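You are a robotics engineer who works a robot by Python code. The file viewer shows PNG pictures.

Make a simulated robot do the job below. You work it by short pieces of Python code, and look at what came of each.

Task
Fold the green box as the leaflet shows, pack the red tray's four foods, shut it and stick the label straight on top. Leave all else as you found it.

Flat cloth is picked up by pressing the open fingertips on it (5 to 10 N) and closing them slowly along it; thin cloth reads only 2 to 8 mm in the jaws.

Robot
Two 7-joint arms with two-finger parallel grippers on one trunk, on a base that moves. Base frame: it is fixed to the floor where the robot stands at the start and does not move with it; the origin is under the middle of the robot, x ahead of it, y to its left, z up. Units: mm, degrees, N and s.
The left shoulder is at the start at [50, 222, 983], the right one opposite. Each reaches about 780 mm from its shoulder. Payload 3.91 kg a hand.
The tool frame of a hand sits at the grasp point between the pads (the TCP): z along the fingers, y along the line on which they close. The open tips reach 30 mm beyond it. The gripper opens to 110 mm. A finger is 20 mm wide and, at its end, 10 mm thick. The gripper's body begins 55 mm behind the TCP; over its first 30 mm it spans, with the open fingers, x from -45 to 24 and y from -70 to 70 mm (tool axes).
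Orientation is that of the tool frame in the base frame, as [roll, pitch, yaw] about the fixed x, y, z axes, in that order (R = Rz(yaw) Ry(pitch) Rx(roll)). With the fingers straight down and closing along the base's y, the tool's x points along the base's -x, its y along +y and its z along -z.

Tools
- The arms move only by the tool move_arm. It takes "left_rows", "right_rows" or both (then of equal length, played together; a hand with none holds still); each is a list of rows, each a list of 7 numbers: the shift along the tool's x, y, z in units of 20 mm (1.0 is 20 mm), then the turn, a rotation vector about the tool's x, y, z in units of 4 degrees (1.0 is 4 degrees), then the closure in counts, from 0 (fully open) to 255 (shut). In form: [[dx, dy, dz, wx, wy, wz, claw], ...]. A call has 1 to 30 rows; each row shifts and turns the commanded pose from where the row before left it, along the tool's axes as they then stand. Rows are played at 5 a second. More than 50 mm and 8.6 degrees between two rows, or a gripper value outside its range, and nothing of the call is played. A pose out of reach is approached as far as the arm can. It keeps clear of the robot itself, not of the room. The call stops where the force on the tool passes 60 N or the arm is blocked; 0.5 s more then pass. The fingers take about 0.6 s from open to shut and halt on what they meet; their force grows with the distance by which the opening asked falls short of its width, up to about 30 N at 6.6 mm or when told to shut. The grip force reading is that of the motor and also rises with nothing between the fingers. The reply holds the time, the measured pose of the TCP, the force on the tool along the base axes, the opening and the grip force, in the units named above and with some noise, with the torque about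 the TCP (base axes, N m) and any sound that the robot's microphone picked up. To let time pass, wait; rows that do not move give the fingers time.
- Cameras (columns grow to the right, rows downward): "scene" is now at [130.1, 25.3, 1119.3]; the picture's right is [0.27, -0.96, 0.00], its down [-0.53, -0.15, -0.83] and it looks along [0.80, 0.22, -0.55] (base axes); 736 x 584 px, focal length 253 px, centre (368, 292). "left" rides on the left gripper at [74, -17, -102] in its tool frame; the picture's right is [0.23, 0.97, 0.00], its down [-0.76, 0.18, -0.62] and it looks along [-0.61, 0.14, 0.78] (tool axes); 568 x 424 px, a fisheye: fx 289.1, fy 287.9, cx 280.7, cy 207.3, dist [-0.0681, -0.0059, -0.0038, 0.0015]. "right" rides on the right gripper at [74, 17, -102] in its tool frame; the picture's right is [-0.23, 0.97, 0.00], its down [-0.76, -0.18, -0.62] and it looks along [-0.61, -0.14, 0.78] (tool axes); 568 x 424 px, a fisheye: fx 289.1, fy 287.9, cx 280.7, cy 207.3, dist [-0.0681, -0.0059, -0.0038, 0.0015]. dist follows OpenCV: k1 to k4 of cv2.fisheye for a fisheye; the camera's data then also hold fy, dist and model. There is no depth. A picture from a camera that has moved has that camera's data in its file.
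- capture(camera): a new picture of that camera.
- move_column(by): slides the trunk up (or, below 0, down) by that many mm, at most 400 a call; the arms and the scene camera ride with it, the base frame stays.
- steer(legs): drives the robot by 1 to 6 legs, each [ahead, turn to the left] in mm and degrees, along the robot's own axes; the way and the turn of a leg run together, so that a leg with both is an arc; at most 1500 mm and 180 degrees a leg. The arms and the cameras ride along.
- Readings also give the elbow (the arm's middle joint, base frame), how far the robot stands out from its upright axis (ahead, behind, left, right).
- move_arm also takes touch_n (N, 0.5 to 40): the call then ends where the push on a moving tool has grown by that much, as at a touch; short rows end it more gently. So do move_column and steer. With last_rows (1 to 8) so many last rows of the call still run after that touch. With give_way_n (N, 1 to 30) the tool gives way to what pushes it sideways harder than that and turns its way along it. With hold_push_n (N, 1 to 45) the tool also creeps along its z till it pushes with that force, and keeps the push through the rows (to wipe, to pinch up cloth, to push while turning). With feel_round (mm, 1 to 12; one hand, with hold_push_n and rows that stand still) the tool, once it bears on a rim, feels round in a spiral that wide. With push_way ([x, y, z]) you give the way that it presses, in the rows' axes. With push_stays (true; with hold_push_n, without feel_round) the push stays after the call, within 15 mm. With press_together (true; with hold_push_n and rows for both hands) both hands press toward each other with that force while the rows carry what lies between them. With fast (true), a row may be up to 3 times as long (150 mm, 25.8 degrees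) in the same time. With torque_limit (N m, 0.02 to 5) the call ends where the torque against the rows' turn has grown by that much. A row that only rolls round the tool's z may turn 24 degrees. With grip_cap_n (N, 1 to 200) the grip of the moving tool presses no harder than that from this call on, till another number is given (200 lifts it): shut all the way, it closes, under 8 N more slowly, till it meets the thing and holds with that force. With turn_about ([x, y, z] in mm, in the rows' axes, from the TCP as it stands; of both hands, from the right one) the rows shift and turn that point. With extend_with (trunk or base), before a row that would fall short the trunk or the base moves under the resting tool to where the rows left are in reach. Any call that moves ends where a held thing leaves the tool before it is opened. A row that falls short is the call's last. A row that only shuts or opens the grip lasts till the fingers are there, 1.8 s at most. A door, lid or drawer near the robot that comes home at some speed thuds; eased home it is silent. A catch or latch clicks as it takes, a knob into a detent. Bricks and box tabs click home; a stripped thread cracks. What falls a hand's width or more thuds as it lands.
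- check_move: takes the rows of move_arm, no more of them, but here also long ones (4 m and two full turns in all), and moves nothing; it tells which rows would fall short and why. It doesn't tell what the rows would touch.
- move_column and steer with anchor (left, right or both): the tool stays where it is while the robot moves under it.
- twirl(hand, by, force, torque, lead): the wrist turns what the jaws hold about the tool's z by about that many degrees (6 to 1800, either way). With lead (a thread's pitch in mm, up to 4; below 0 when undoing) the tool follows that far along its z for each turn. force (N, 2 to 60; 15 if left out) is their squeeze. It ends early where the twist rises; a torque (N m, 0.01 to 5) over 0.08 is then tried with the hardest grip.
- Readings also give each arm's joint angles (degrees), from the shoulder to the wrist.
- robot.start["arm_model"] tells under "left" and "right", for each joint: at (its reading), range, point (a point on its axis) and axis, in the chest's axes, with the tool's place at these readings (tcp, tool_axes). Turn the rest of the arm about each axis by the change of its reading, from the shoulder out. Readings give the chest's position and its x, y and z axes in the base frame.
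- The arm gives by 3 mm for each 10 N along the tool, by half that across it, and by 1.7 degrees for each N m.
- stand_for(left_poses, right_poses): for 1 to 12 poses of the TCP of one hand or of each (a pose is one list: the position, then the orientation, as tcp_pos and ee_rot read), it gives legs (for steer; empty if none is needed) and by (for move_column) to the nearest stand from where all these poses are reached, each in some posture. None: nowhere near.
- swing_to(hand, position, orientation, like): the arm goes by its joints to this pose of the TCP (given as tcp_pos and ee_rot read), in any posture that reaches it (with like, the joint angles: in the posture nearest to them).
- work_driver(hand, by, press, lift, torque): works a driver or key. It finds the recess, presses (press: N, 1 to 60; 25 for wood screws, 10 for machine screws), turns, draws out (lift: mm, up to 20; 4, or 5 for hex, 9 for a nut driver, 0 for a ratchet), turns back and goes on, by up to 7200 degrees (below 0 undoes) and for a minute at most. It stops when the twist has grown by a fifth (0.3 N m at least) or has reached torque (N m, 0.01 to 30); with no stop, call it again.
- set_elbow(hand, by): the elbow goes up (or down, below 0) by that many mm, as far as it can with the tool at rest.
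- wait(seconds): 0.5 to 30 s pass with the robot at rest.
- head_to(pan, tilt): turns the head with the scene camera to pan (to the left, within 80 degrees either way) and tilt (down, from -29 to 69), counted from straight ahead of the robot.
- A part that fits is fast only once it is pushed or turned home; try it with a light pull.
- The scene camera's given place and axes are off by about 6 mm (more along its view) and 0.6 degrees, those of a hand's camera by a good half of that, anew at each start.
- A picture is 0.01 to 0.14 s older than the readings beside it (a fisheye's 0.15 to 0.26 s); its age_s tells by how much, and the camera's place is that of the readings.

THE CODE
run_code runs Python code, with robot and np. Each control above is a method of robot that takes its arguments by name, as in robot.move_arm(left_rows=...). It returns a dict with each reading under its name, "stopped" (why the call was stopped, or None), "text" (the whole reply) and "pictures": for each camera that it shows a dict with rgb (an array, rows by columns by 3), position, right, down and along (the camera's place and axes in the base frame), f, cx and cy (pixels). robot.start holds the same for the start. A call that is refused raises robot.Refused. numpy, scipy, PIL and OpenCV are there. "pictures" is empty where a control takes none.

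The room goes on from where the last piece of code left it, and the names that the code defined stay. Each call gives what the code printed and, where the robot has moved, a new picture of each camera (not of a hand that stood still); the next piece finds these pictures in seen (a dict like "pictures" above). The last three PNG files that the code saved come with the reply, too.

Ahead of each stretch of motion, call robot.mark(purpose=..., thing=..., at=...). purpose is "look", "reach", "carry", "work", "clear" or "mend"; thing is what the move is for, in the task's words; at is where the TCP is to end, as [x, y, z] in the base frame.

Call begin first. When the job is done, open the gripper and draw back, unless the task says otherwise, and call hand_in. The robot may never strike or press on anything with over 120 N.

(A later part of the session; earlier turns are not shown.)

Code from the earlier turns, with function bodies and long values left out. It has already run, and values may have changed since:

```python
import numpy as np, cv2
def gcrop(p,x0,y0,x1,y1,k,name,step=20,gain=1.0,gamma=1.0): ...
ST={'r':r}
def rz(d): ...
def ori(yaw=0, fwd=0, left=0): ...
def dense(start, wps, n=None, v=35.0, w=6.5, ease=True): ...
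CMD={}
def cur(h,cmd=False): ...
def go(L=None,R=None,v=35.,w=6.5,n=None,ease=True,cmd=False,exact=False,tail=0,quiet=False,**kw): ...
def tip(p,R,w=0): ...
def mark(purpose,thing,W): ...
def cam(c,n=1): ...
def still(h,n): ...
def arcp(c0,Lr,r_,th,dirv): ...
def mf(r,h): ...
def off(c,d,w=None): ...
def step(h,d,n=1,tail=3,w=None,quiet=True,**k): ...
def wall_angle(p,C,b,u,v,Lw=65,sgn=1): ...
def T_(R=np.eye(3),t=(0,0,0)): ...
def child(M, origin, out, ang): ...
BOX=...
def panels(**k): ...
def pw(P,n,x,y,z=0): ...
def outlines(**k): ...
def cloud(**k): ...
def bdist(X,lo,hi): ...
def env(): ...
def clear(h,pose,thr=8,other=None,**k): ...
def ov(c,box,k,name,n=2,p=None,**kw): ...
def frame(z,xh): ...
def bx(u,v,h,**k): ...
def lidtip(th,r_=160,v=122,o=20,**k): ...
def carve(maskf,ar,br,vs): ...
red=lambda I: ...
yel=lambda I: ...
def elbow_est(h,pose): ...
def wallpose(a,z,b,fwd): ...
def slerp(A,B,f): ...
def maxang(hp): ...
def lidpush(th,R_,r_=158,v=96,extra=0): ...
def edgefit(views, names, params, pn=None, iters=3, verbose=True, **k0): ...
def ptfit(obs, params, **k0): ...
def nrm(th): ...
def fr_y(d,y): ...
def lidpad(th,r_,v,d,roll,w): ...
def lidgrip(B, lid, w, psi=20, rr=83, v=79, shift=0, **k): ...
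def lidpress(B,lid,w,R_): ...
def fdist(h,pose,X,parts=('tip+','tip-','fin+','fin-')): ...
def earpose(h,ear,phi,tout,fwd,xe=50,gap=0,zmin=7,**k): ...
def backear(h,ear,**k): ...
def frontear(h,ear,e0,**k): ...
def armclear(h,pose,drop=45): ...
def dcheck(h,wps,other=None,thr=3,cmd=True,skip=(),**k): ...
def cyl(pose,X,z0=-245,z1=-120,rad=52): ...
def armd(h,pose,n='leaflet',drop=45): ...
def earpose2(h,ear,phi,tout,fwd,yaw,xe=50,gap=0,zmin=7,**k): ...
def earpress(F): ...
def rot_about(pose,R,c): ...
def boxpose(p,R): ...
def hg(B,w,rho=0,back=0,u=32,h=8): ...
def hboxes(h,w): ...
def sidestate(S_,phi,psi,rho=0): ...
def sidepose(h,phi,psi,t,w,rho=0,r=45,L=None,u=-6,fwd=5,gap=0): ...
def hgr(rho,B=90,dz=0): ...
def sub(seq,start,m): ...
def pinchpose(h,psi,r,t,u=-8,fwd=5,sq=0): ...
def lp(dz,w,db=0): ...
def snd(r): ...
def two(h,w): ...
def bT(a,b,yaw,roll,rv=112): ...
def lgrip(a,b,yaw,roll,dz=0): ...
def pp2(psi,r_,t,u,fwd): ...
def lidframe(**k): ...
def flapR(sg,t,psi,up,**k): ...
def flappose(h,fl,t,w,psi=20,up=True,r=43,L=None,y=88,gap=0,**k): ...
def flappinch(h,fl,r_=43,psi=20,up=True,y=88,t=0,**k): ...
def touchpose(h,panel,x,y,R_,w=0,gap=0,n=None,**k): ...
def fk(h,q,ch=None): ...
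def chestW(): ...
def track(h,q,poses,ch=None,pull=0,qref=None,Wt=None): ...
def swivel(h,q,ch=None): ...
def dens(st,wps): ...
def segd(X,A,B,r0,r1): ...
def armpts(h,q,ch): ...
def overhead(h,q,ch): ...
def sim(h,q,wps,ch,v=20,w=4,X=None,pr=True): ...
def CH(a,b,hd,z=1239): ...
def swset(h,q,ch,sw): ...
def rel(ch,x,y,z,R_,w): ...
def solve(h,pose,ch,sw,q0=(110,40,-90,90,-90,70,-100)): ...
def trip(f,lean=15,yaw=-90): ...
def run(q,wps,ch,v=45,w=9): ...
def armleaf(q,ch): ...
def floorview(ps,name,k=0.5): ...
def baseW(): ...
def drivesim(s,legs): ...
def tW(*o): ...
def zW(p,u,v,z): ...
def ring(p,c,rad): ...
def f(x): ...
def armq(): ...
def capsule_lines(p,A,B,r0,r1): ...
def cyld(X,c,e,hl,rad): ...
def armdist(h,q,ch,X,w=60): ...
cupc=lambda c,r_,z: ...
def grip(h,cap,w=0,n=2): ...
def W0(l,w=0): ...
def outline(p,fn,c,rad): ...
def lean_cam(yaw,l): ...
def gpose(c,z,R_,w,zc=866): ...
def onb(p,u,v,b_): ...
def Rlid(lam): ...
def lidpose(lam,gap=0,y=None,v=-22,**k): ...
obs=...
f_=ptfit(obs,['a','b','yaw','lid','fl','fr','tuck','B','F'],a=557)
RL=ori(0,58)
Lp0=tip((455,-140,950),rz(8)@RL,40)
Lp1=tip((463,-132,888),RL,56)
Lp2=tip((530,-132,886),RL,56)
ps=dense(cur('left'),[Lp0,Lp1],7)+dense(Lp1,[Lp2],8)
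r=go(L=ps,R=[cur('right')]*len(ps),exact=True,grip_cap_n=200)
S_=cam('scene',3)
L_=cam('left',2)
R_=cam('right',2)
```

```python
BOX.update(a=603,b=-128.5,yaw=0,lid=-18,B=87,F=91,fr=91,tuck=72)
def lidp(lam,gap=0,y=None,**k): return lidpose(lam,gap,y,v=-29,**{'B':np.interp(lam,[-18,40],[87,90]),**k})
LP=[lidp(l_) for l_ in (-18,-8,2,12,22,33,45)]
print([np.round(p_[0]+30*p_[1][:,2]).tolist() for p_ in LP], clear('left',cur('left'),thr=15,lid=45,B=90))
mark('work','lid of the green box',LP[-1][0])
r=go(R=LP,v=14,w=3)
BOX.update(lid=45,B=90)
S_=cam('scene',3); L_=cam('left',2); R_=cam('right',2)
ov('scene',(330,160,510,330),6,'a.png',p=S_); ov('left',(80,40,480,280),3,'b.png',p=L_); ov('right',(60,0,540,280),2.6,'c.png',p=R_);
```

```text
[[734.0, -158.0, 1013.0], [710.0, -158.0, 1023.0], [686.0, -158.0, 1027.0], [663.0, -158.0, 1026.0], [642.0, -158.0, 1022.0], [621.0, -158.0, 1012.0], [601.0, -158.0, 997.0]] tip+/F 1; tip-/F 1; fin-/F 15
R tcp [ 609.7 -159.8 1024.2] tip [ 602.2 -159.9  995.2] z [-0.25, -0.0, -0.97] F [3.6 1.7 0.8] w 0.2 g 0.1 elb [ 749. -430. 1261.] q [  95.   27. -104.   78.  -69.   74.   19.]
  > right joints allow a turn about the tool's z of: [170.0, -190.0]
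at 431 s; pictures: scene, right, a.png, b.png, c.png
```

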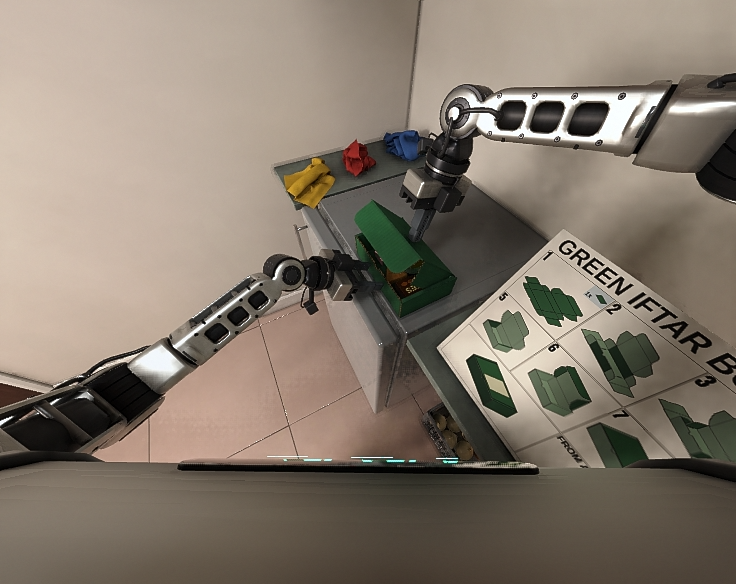

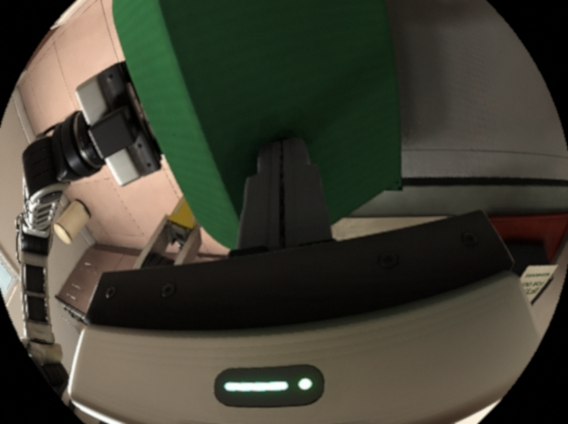

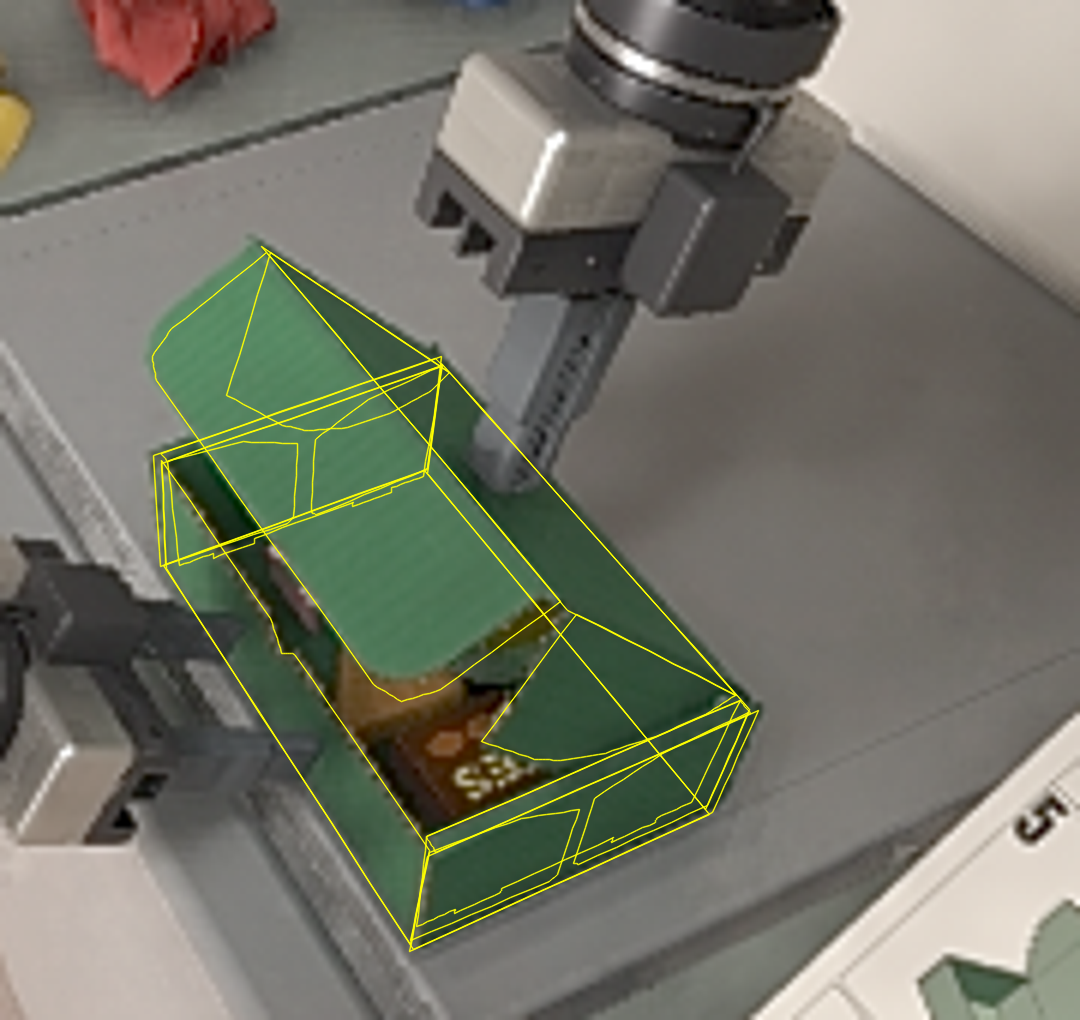

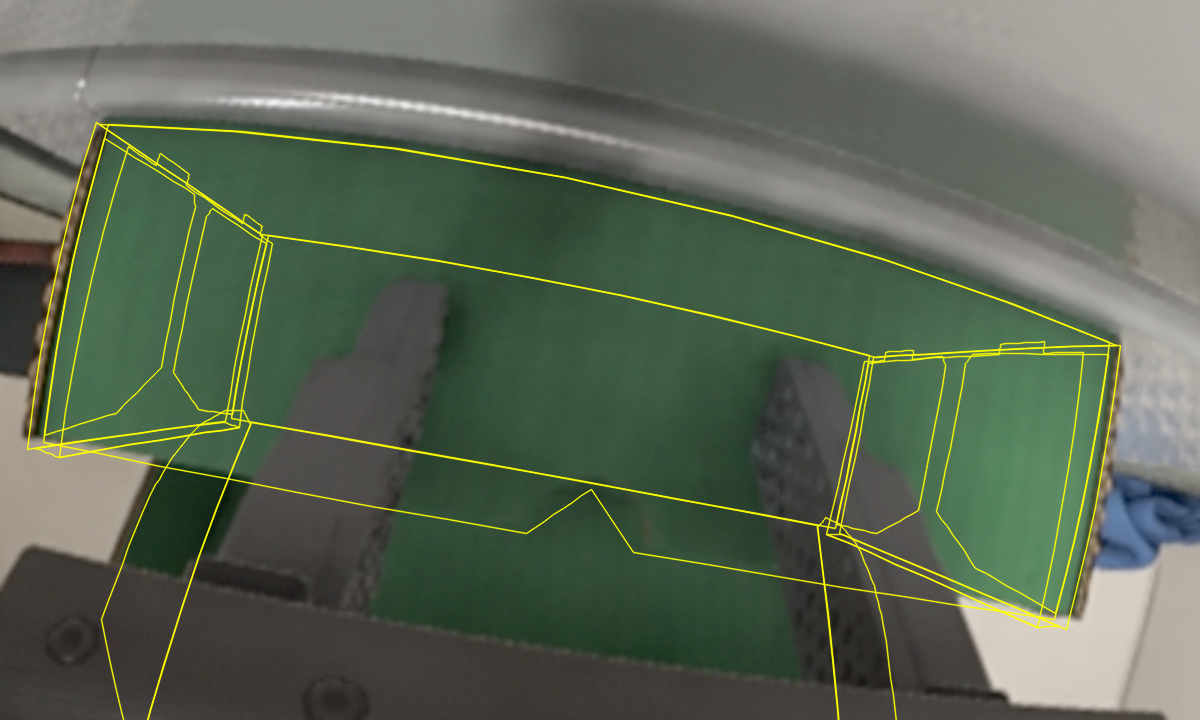

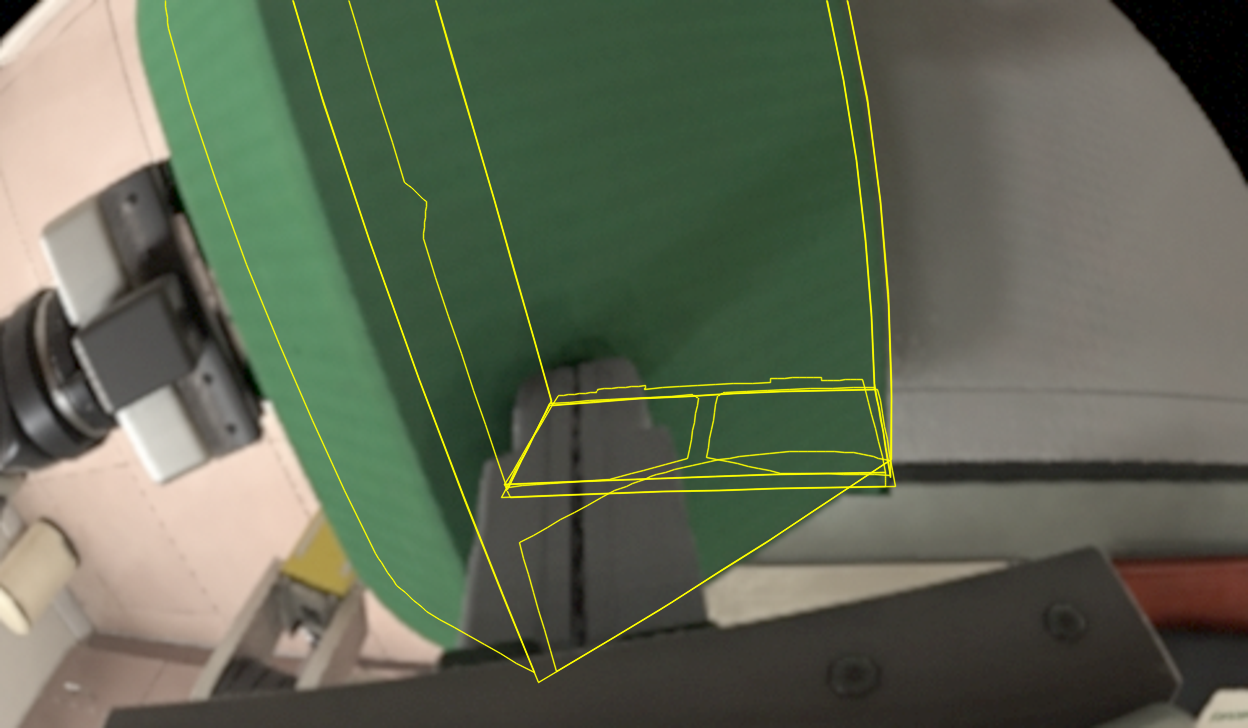

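```python
BOX.update(tuck=68)
def tuckp(lam,tau,r_=36,gap=0,w=50):
    p_=touchpose('left','tuck',r_,4,RL,w,gap,lid=lam,tuck=tau); t=np.radians(lam); return off(p_,2*np.array([-np.sin(t),0,np.cos(t)]))
seq=[(50,68,38,5),(51,78,38,0),(53,90,37,0),(55,101,36,0),(57,110,36,0)]
TP=[tuckp(*s_) for s_ in seq]; RP=[lidp(s_[0]) for s_ in seq]
for s_,a_,b_ in zip(seq,TP,RP): print(s_,np.round(a_[0]+30*a_[1][:,2]),np.round(b_[0]+30*b_[1][:,2]),clear('left',a_,thr=4,other=b_,lid=s_[0],tuck=s_[1]))
cL=cur('left'); cR=cur('right',True)
app=[tip((508,-130,905),RL,54),tip((496,-126,965),RL,50),tip((503,-124,1003),RL,50),TP[0]]
print(dcheck('left',app,cmd=False,thr=5,lid=46),dcheck('left',app,cmd=False,thr=5,lid=50))
pl=dense(cL,app,9,ease=True); pr=[cR]*5+dense(cR,[RP[0]],4)
pl+=sub(TP[1:],TP[0],2); pr+=sub(RP[1:],RP[0],2)
sim('left',ST['r']['left_joint angles'],app+TP[1:],chestW());
```

```text
(50, 68, 38, 5) [ 529. -124.  995.] [ 594. -158.  989.] 
(51, 78, 38, 0) [ 534. -124.  981.] [ 592. -158.  988.] tip+/tuck 3; tip-/tuck 3
(53, 90, 37, 0) [ 540. -124.  969.] [ 590. -158.  985.] tip+/tuck 3; tip-/tuck 3
(55, 101, 36, 0) [ 544. -124.  962.] [ 588. -158.  981.] tip+/tuck 3; tip-/tuck 3
(57, 110, 36, 0) [ 546. -124.  956.] [ 585. -158.  978.] tip+/tuck 3; tip-/tuck 3
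dcheck left ['0/17 tip+/F 4; tip-/F 4', '15/17 tip+/tuck 3; tip-/tuck 3', '16/17 tip+/tuck 1; tip-/tuck 1']
dcheck left ['0/17 tip+/F 4; tip-/F 4']
['0/17 tip+/F 4; tip-/F 4', '15/17 tip+/tuck 3; tip-/tuck 3', '16/17 tip+/tuck 1; tip-/tuck 1'] ['0/17 tip+/F 4; tip-/F 4']
tip [ 508. -130.  905.] q [ 24.  29. -43.  98.  64. -43. -31.] sw -44 elb [  57. -245. 1006.] min leaf arm/hand, over, X [303. 181. 388.] err 0
tip [ 496. -126.  965.] q [ 28.  33. -40. 107.  64. -50. -23.] sw -43 elb [  46. -228. 1022.] min leaf arm/hand, over, X [324. 195. 366.] err 0
tip [ 503. -124. 1003.] q [ 32.  32. -39. 109.  64. -55. -19.] sw -44 elb [  57. -214. 1031.] min leaf arm/hand, over, X [357. 218. 334.] err 0
tip [ 529. -124.  995.] q [ 34.  28. -42. 105.  61. -54. -18.] sw -46 elb [  82. -213. 1026.] min leaf arm/hand, over, X [340. 207. 329.] err 0
tip [ 534. -124.  981.] q [ 33.  27. -42. 103.  60. -53. -20.] sw -46 elb [  85. -217. 1022.] min leaf arm/hand, over, X [330. 201. 338.] err 0
tip [ 540. -124.  969.] q [ 33.  26. -43. 101.  60. -51. -21.] sw -47 elb [  89. -220. 1019.] min leaf arm/hand, over, X [321. 196. 345.] err 0
tip [ 544. -124.  962.] q [ 32.  25. -44.  99.  60. -50. -22.] sw -47 elb [  93. -222. 1017.] min leaf arm/hand, over, X [315. 193. 350.] err 0
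tip [ 546. -124.  956.] q [ 32.  24. -44.  98.  60. -50. -23.] sw -47 elb [  94. -223. 1015.] min leaf arm/hand, over, X [311. 191. 354.] err 0
at 431 s; pictures: none, as the robot has not moved
```

```python
mark('work','tuck flap of the green box',TP[-1][0])
CMD['left']=cL
r=go(L=pl,R=pr,exact=True,cmd=True,tail=2)
print(mf(r,'left'),mf(r,'right'))
BOX.update(lid=57,tuck=110)
S_=cam('scene',3); L_=cam('left',2); R_=cam('right',2)
ov('scene',(330,190,490,330),7,'a.png',p=S_); ov('left',(60,0,500,280),2.8,'b.png',p=L_); gcrop(S_,330,190,490,330,7,'c.png',gamma=0.55,step=0)
```

```text
L tcp [ 519.5 -124.1  972.7] tip [ 544.9 -124.1  956.8] z [0.85, -0.0, -0.53] F [-4.   0.8  2.5] w 50.4 g 0.0 elb [  95. -223. 1014.] q [ 32.  24. -44.  99.  60. -50. -23.]
R tcp [ 593.6 -159.2 1006.7] tip [ 586.2 -159.2  977.6] z [-0.25, -0.0, -0.97] F [ 0.7 -0.1 -0.2] w 0.3 g 0.1 elb [ 739. -422. 1256.] q [  94.   26. -106.   79.  -69.   71.   21.]
  > left joints allow a turn about the tool's z of: [340.0, -170.0]
  > right joints allow a turn about the tool's z of: [170.0, -190.0]
[-3.4 -0.2  1.6] [1.8 0.4 1. ]
at 435 s; pictures: scene, right, left, a.png, b.png, c.png
```

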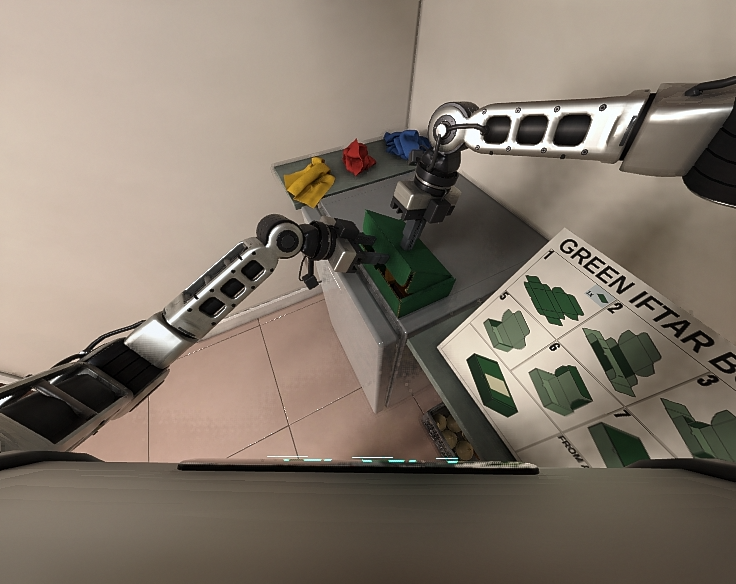

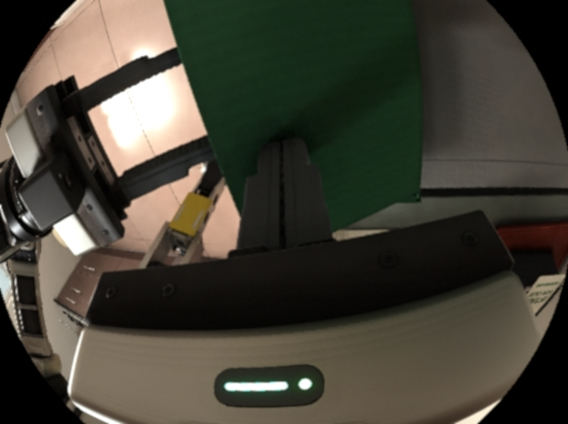

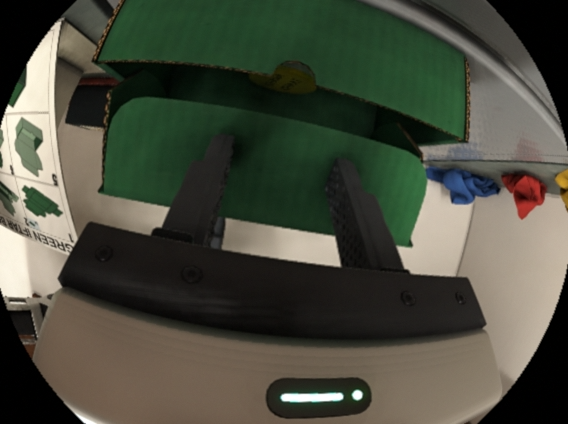

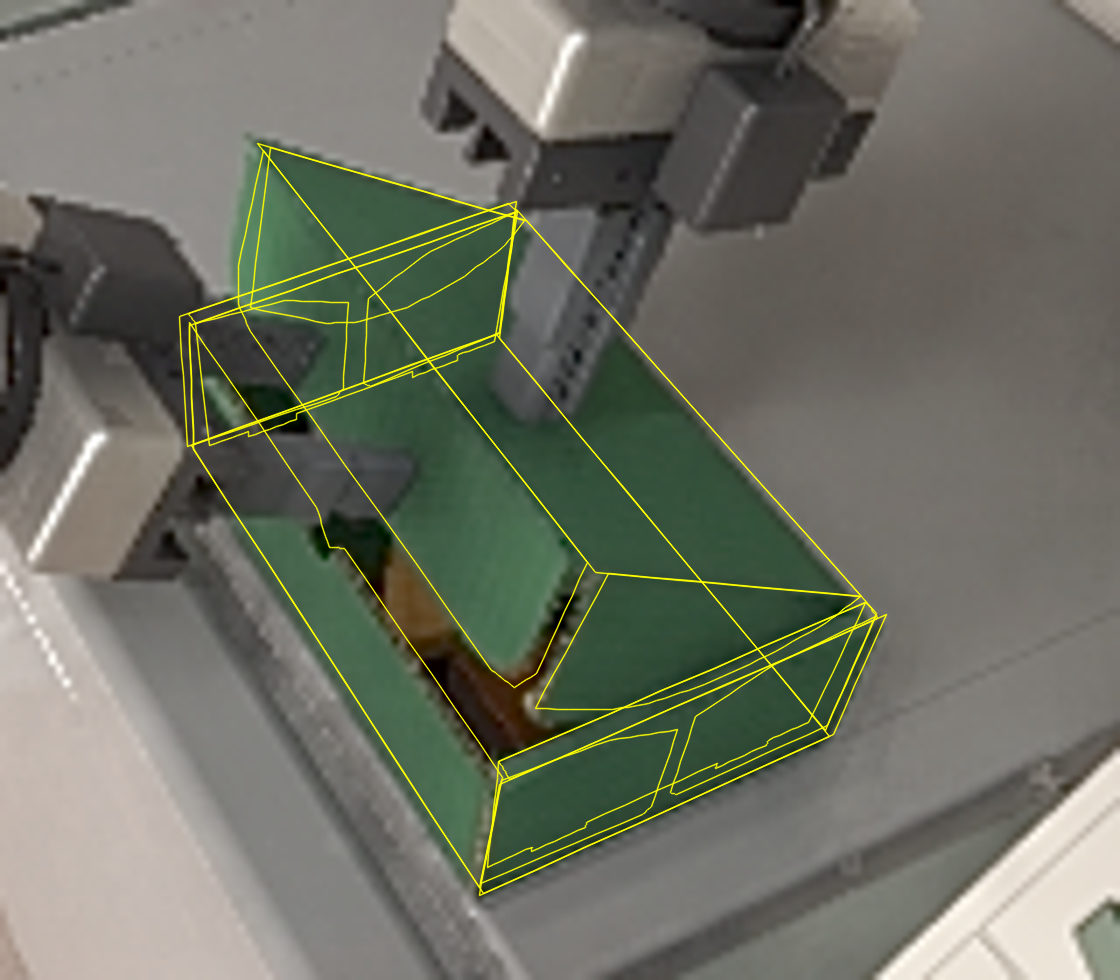

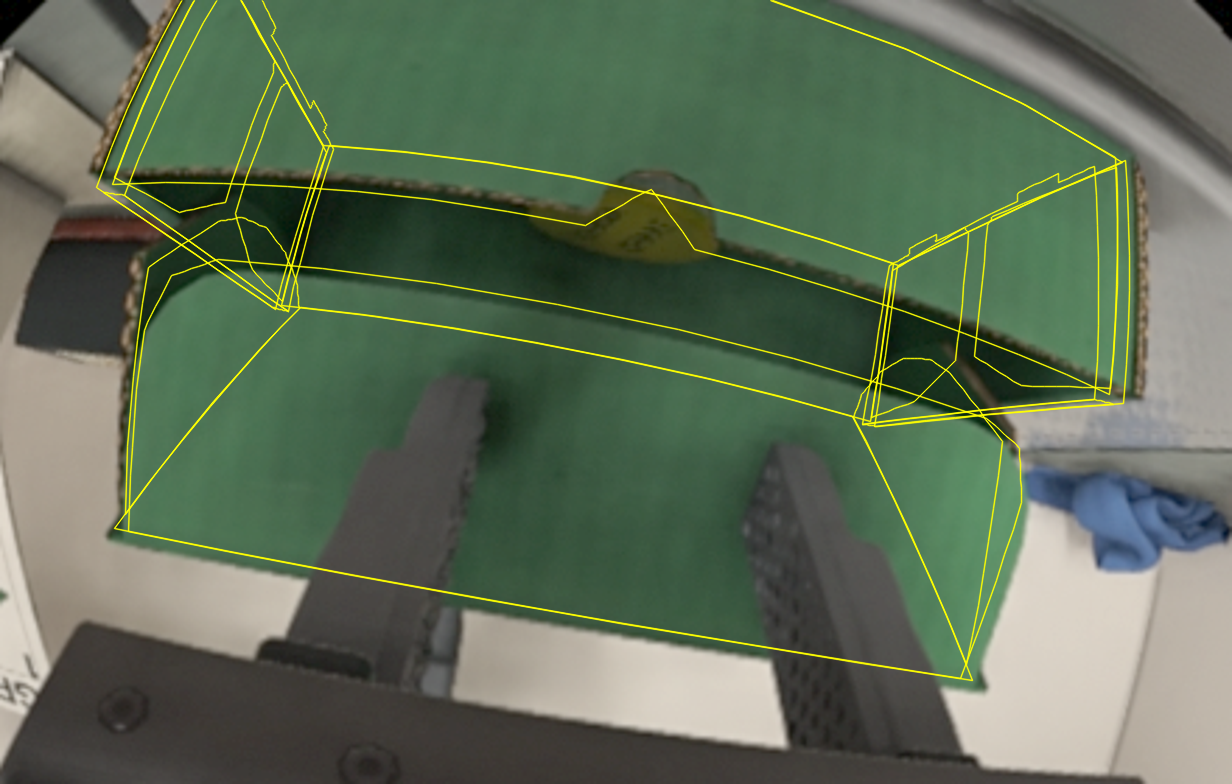

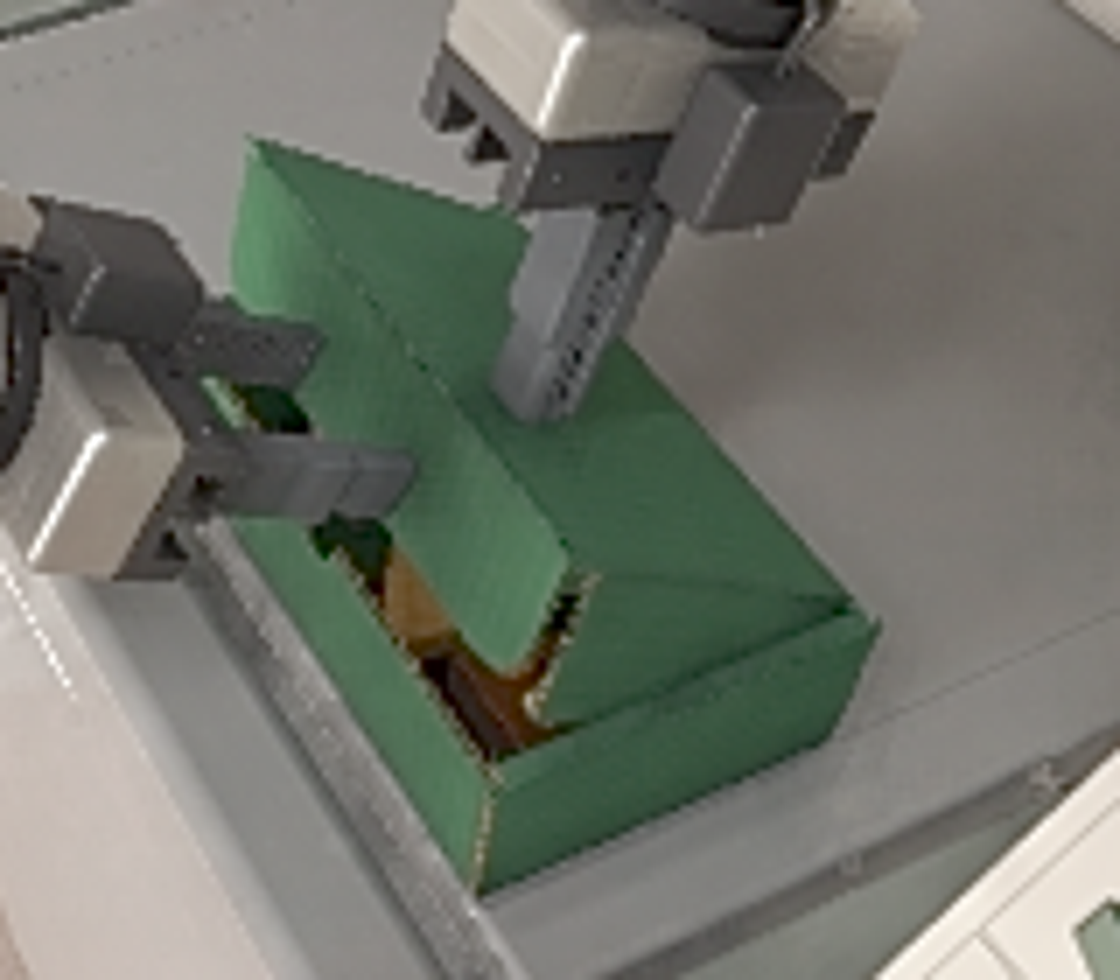

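```python
seq=[(60,110,36,0),(63,110,35,0),(66,109,34,0),(69,107,32.5,0)]
TP=[tuckp(*s_) for s_ in seq]; RP=[lidp(s_[0]) for s_ in seq]
for s_,a_,b_ in zip(seq,TP,RP): print(s_,np.round(a_[0]+30*a_[1][:,2]),np.round(b_[0]+30*b_[1][:,2]),clear('left',a_,thr=8,other=b_,lid=s_[0],tuck=s_[1]))
mark('work','lid of the green box',RP[-1][0])
r=go(L=sub(TP,cur('left',True),1),R=sub(RP,cur('right',True),1),exact=True,cmd=True,tail=2)
print(mf(r,'left'),mf(r,'right'))
BOX.update(lid=69,tuck=107)
S_=cam('scene',3); L_=cam('left',2)
gcrop(S_,330,190,490,330,7,'c.png',gamma=0.55,step=0); gcrop(L_,60,0,500,280,2.8,'b.png',gamma=0.55,step=0)
```

```text
(60, 110, 36, 0) [ 543. -124.  949.] [ 582. -158.  972.] tip+/tuck 3; tip-/tuck 3
(63, 110, 35, 0) [ 542. -124.  943.] [ 579. -158.  968.] tip+/tuck 3; tip-/tuck 3
(66, 109, 34, 0) [ 540. -124.  938.] [ 576. -158.  962.] tip+/tuck 3; tip-/tuck 3
(69, 107, 32.5, 0) [ 539. -124.  932.] [ 574. -158.  957.] tip+/tuck 2; tip-/tuck 2
L tcp [ 512.6 -124.2  947.7] tip [ 537.9 -124.3  931.7] z [0.85, -0.0, -0.53] F [-2.1  0.1  0. ] w 50.4 g 0.0 elb [  86. -231. 1008.] q [ 30.  25. -44.  97.  61. -47. -26.]
R tcp [ 581.2 -159.4  987. ] tip [ 574.9 -159.2  957.7] z [-0.21, 0.0, -0.98] F [4.1 0.1 2.3] w 0.1 g 0.0 elb [ 733. -416. 1254.] q [  93.   24. -108.   80.  -73.   68.   24.]
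  > left joints allow a turn about the tool's z of: [340.0, -160.0]
  > right joints allow a turn about the tool's z of: [160.0, -190.0]
[-3.8  0.1 -1.2] [3.7 0.  2.5]
at 437 s; pictures: scene, right, left, c.png, b.png
```

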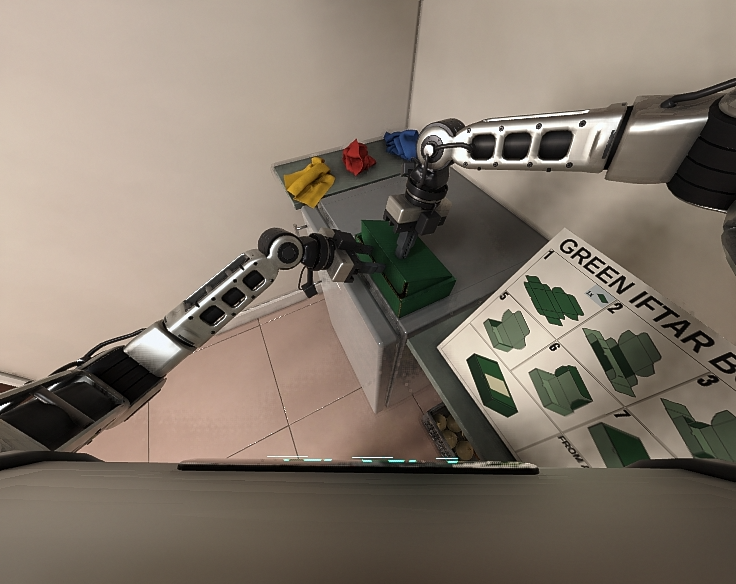

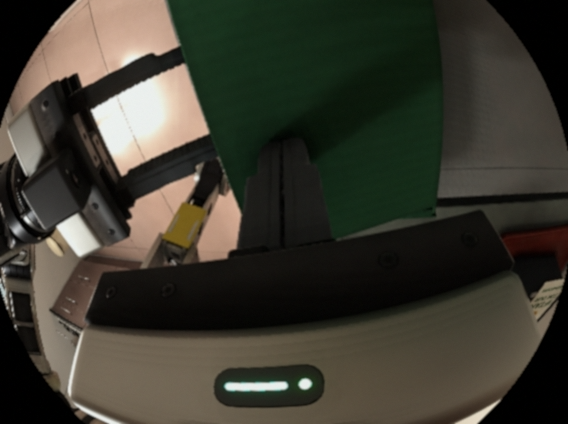

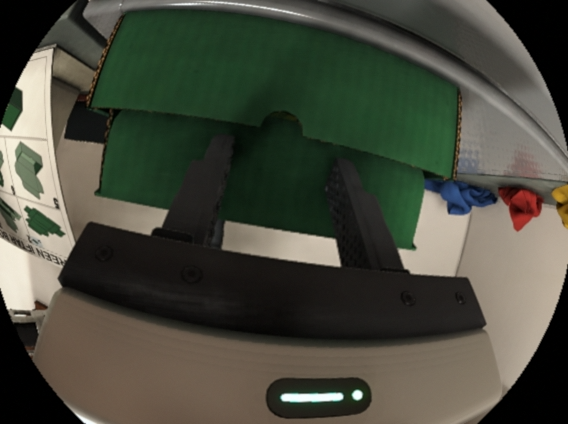

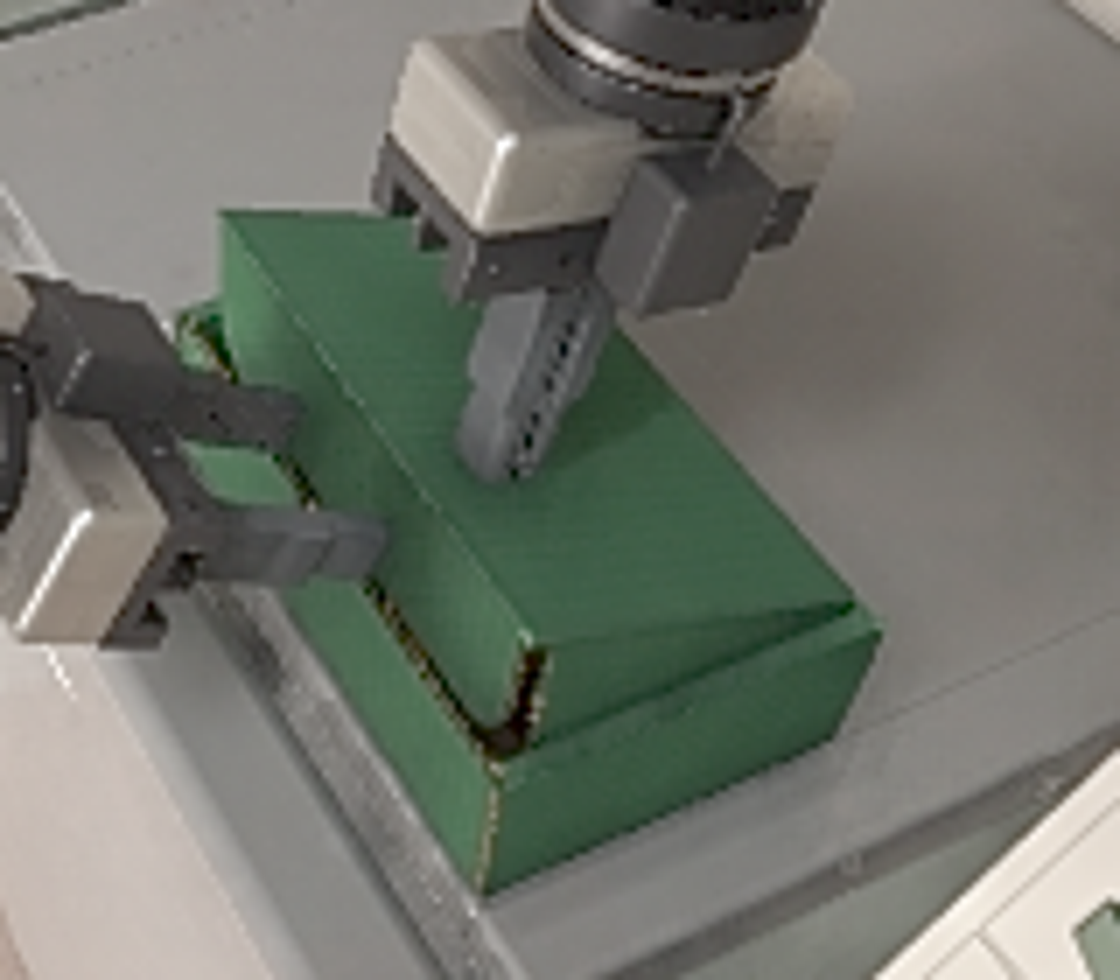

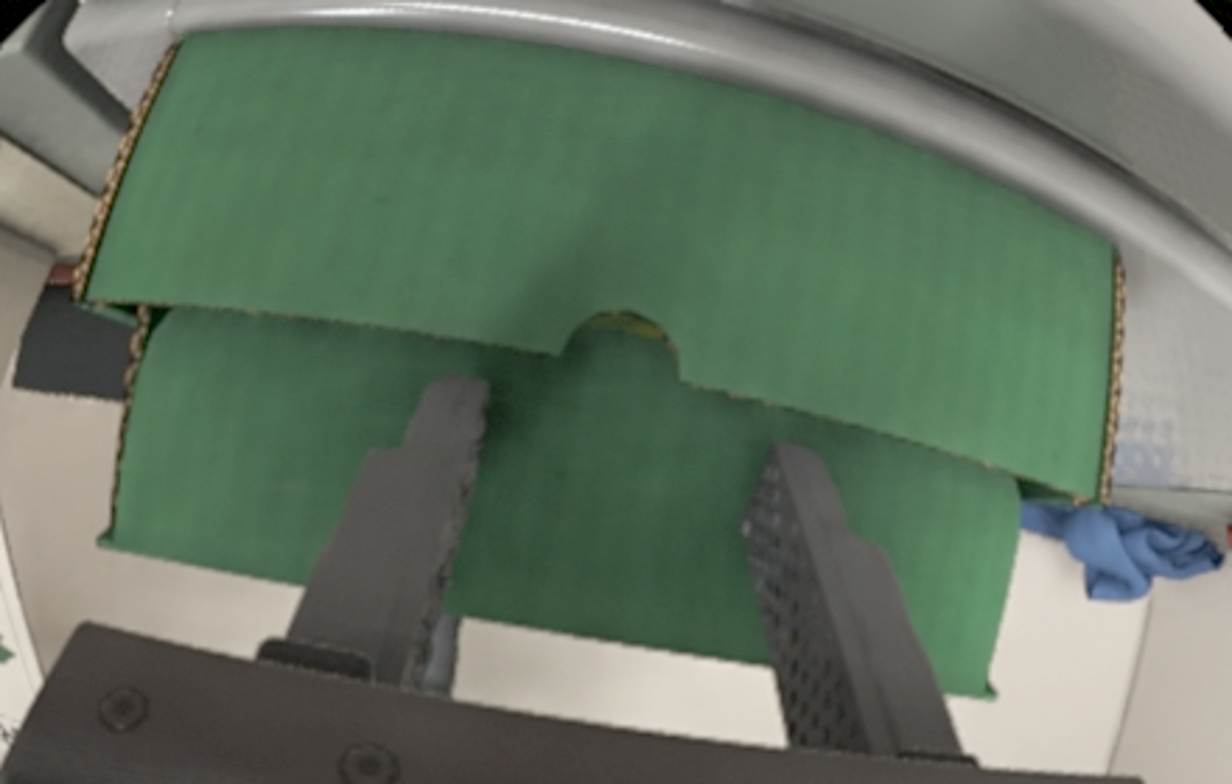

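```python
cL=cur('left',True)
RP=[lidp(l_) for l_ in (70,71.5,74,77,80,83,85.5)]
LPs=[off(cL,d) for d in [(-2,0,-1),(-6,0,-1),(-12,0,0),(-20,0,2),(-27,0,4),(-32,0,6),(-34,0,7)]]
mark('work','lid of the green box',lidp(90)[0])
r=go(L=LPs,R=RP,exact=True,cmd=True,tail=2); print(mf(r,'right'),snd(r))
if abs(mf(r,'right')[2])<12:
    r=go(R=[off(lidp(90),(0,0,-9))],v=3,cmd=True,ease=False,touch_n=10); print(snd(r))
BOX.update(lid=90,tuck=90)
S_=cam('scene',3); L_=cam('left',2)
ov('scene',(330,190,490,330),7,'a.png',p=S_); gcrop(L_,60,0,500,280,2.8,'b.png',gamma=0.55,step=0)
```

```text
L tcp [ 480.2 -123.7  956.2] tip [ 505.7 -123.7  940.3] z [0.85, -0.0, -0.53] F [ 0.7 -0.5  0.1] w 50.4 g 0.0 elb [  54. -232. 1017.] q [ 27.  31. -42. 103.  64. -47. -26.]
R tcp [ 570.6 -160.   955.6] tip [ 565.9 -160.1  926. ] z [-0.15, -0.0, -0.99] F [ 2.7 -0.   2.5] w 0.9 g 0.5 elb [ 724. -403. 1236.] q [  91.   20. -111.   80.  -76.   66.   28.]
  > left joints allow a turn about the tool's z of: [340.0, -190.0]
  > right joints allow a turn about the tool's z of: [150.0, -200.0]
[ 1.3 -0.5  3.1] []
STOPPED: stopped in row 6 (right hand): the force on the tool changed by as much as was asked; the commanded pose now lies on the row's line, as far along as the tool got
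R tcp [ 570.3 -158.5  946.5] tip [ 566.2 -158.4  916.8] z [-0.14, 0.0, -0.99] F [ 2.2 -1.3  3.4] w 0.9 g 0.3 elb [ 720. -398. 1234.] q [  90.   20. -112.   79.  -78.   65.   29.]
  > right joints allow a turn about the tool's z of: [160.0, -200.0]
  > stopped in row 6 (right hand): the force on the tool changed by as much as was asked; the commanded pose now lies on the row's line, as far along as the tool got
[]
at 440 s; pictures: scene, right, left, a.png, b.png
```

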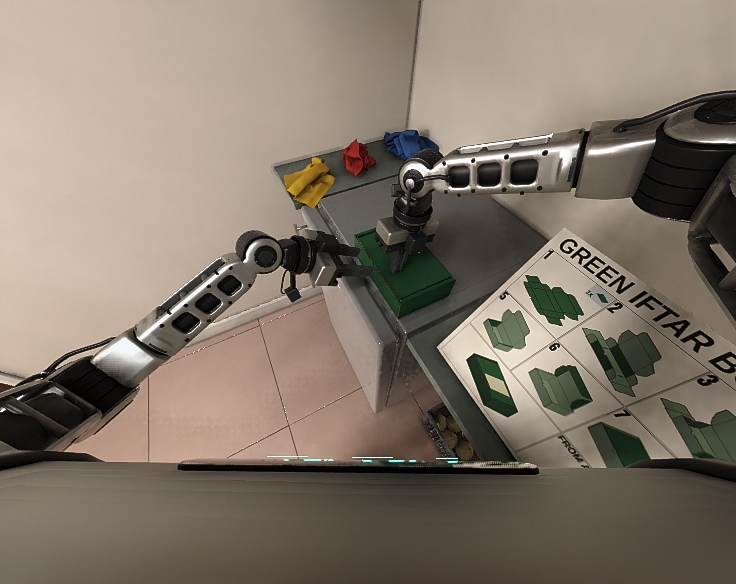

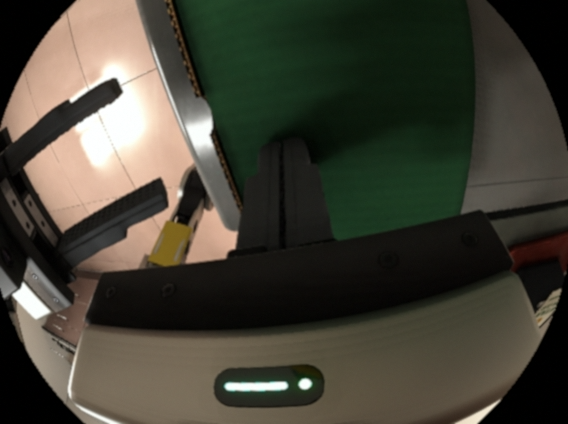

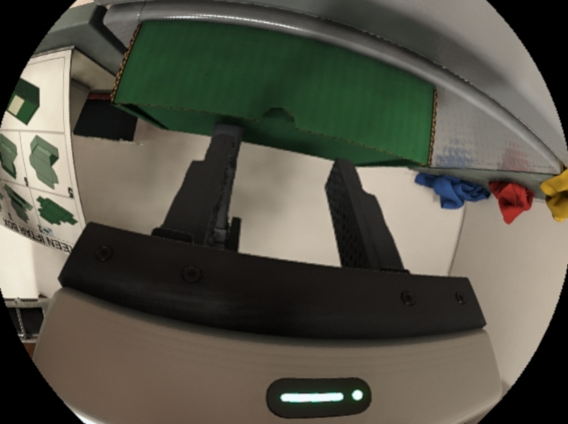

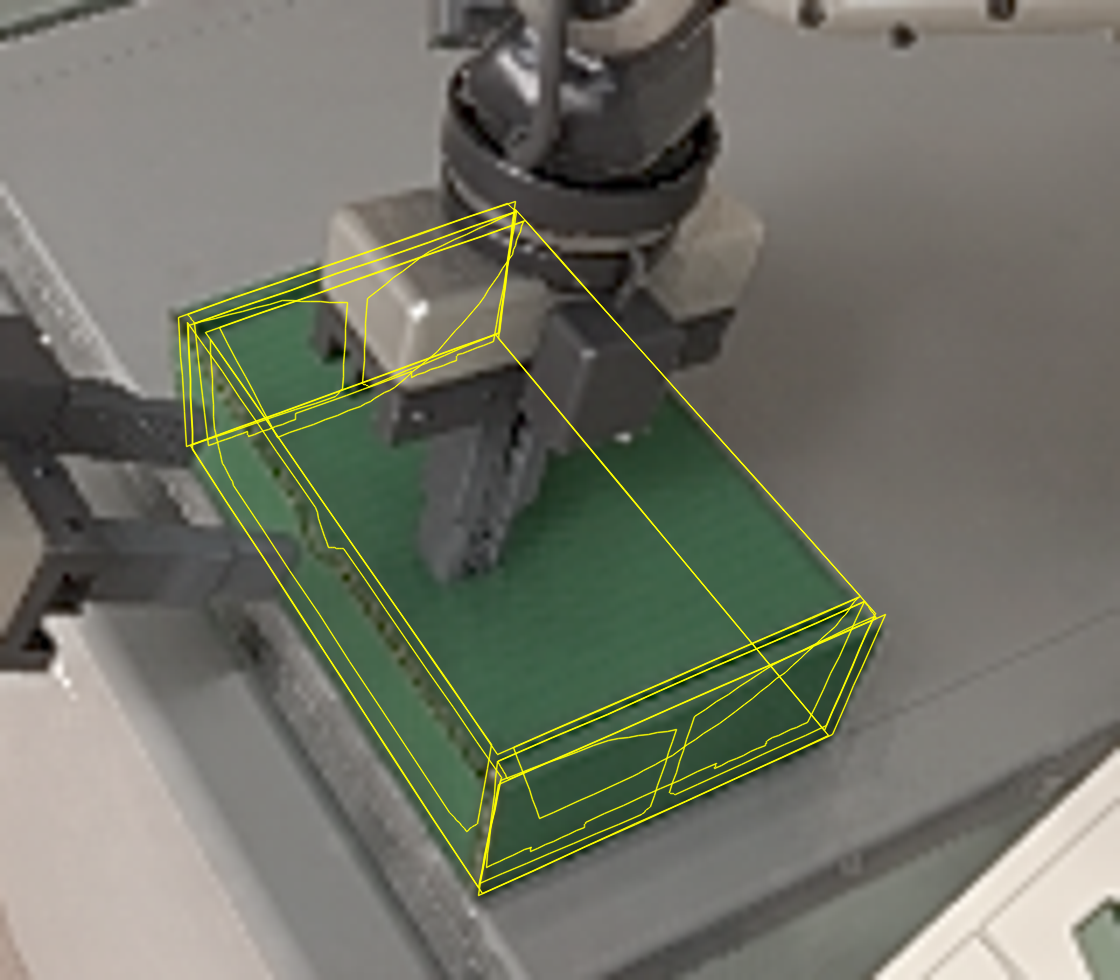

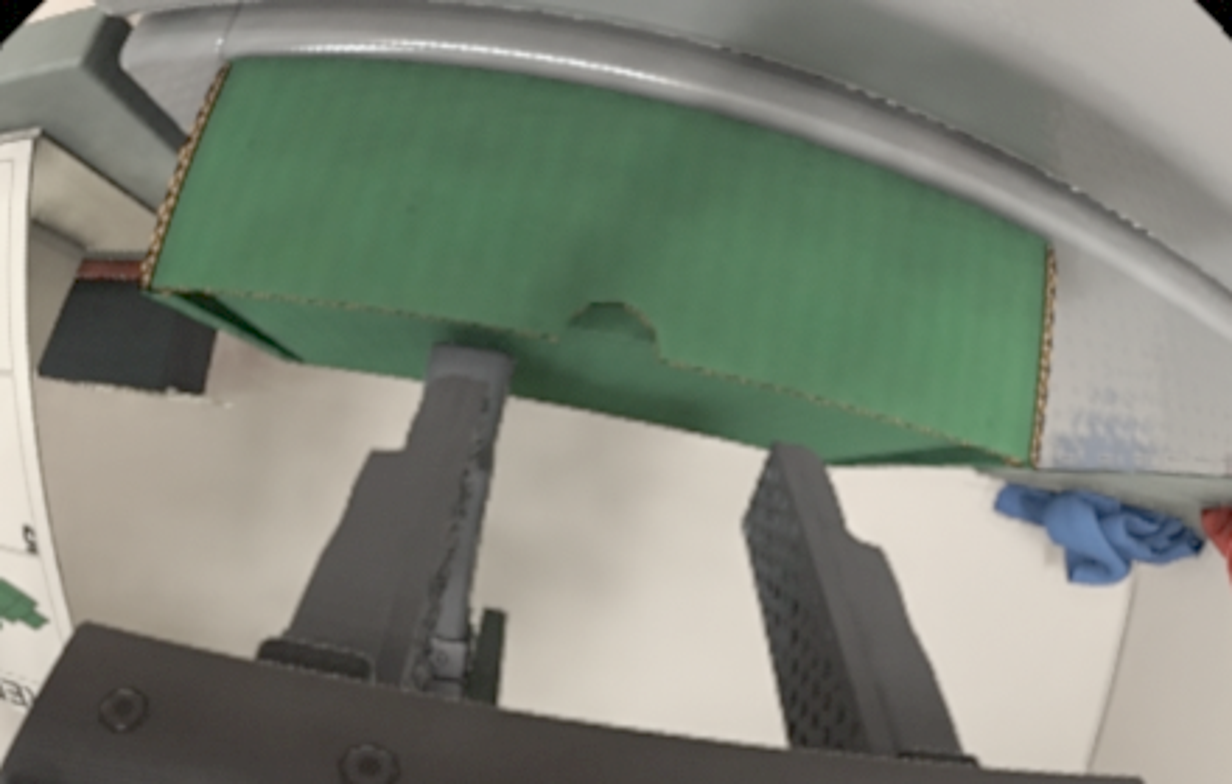

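```python
c=cur('right')
mark('clear','lid of the green box',c[0]+[2,0,45])
r=go(R=[off(c,(0,0,6)),off(c,(3,0,45))],n=7)
S_=cam('scene',3); L_=cam('left',2); R_=cam('right',2)
ov('scene',(330,190,490,330),7,'a.png',p=S_); ov('left',(60,0,500,280),2.8,'b.png',p=L_); gcrop(R_,100,0,540,280,2.6,'c.png',gamma=0.6,step=0)
```

```text
R tcp [ 573.4 -159.   989.1] tip [ 569.1 -158.9  959.4] z [-0.14, 0.0, -0.99] F [-0.2  0.5  0. ] w 0.5 g 0.0 elb [ 728. -406. 1256.] q [  95.   22. -109.   82.  -76.   69.   29.]
  > right joints allow a turn about the tool's z of: [160.0, -200.0]
at 442 s; pictures: scene, right, a.png, b.png, c.png
```

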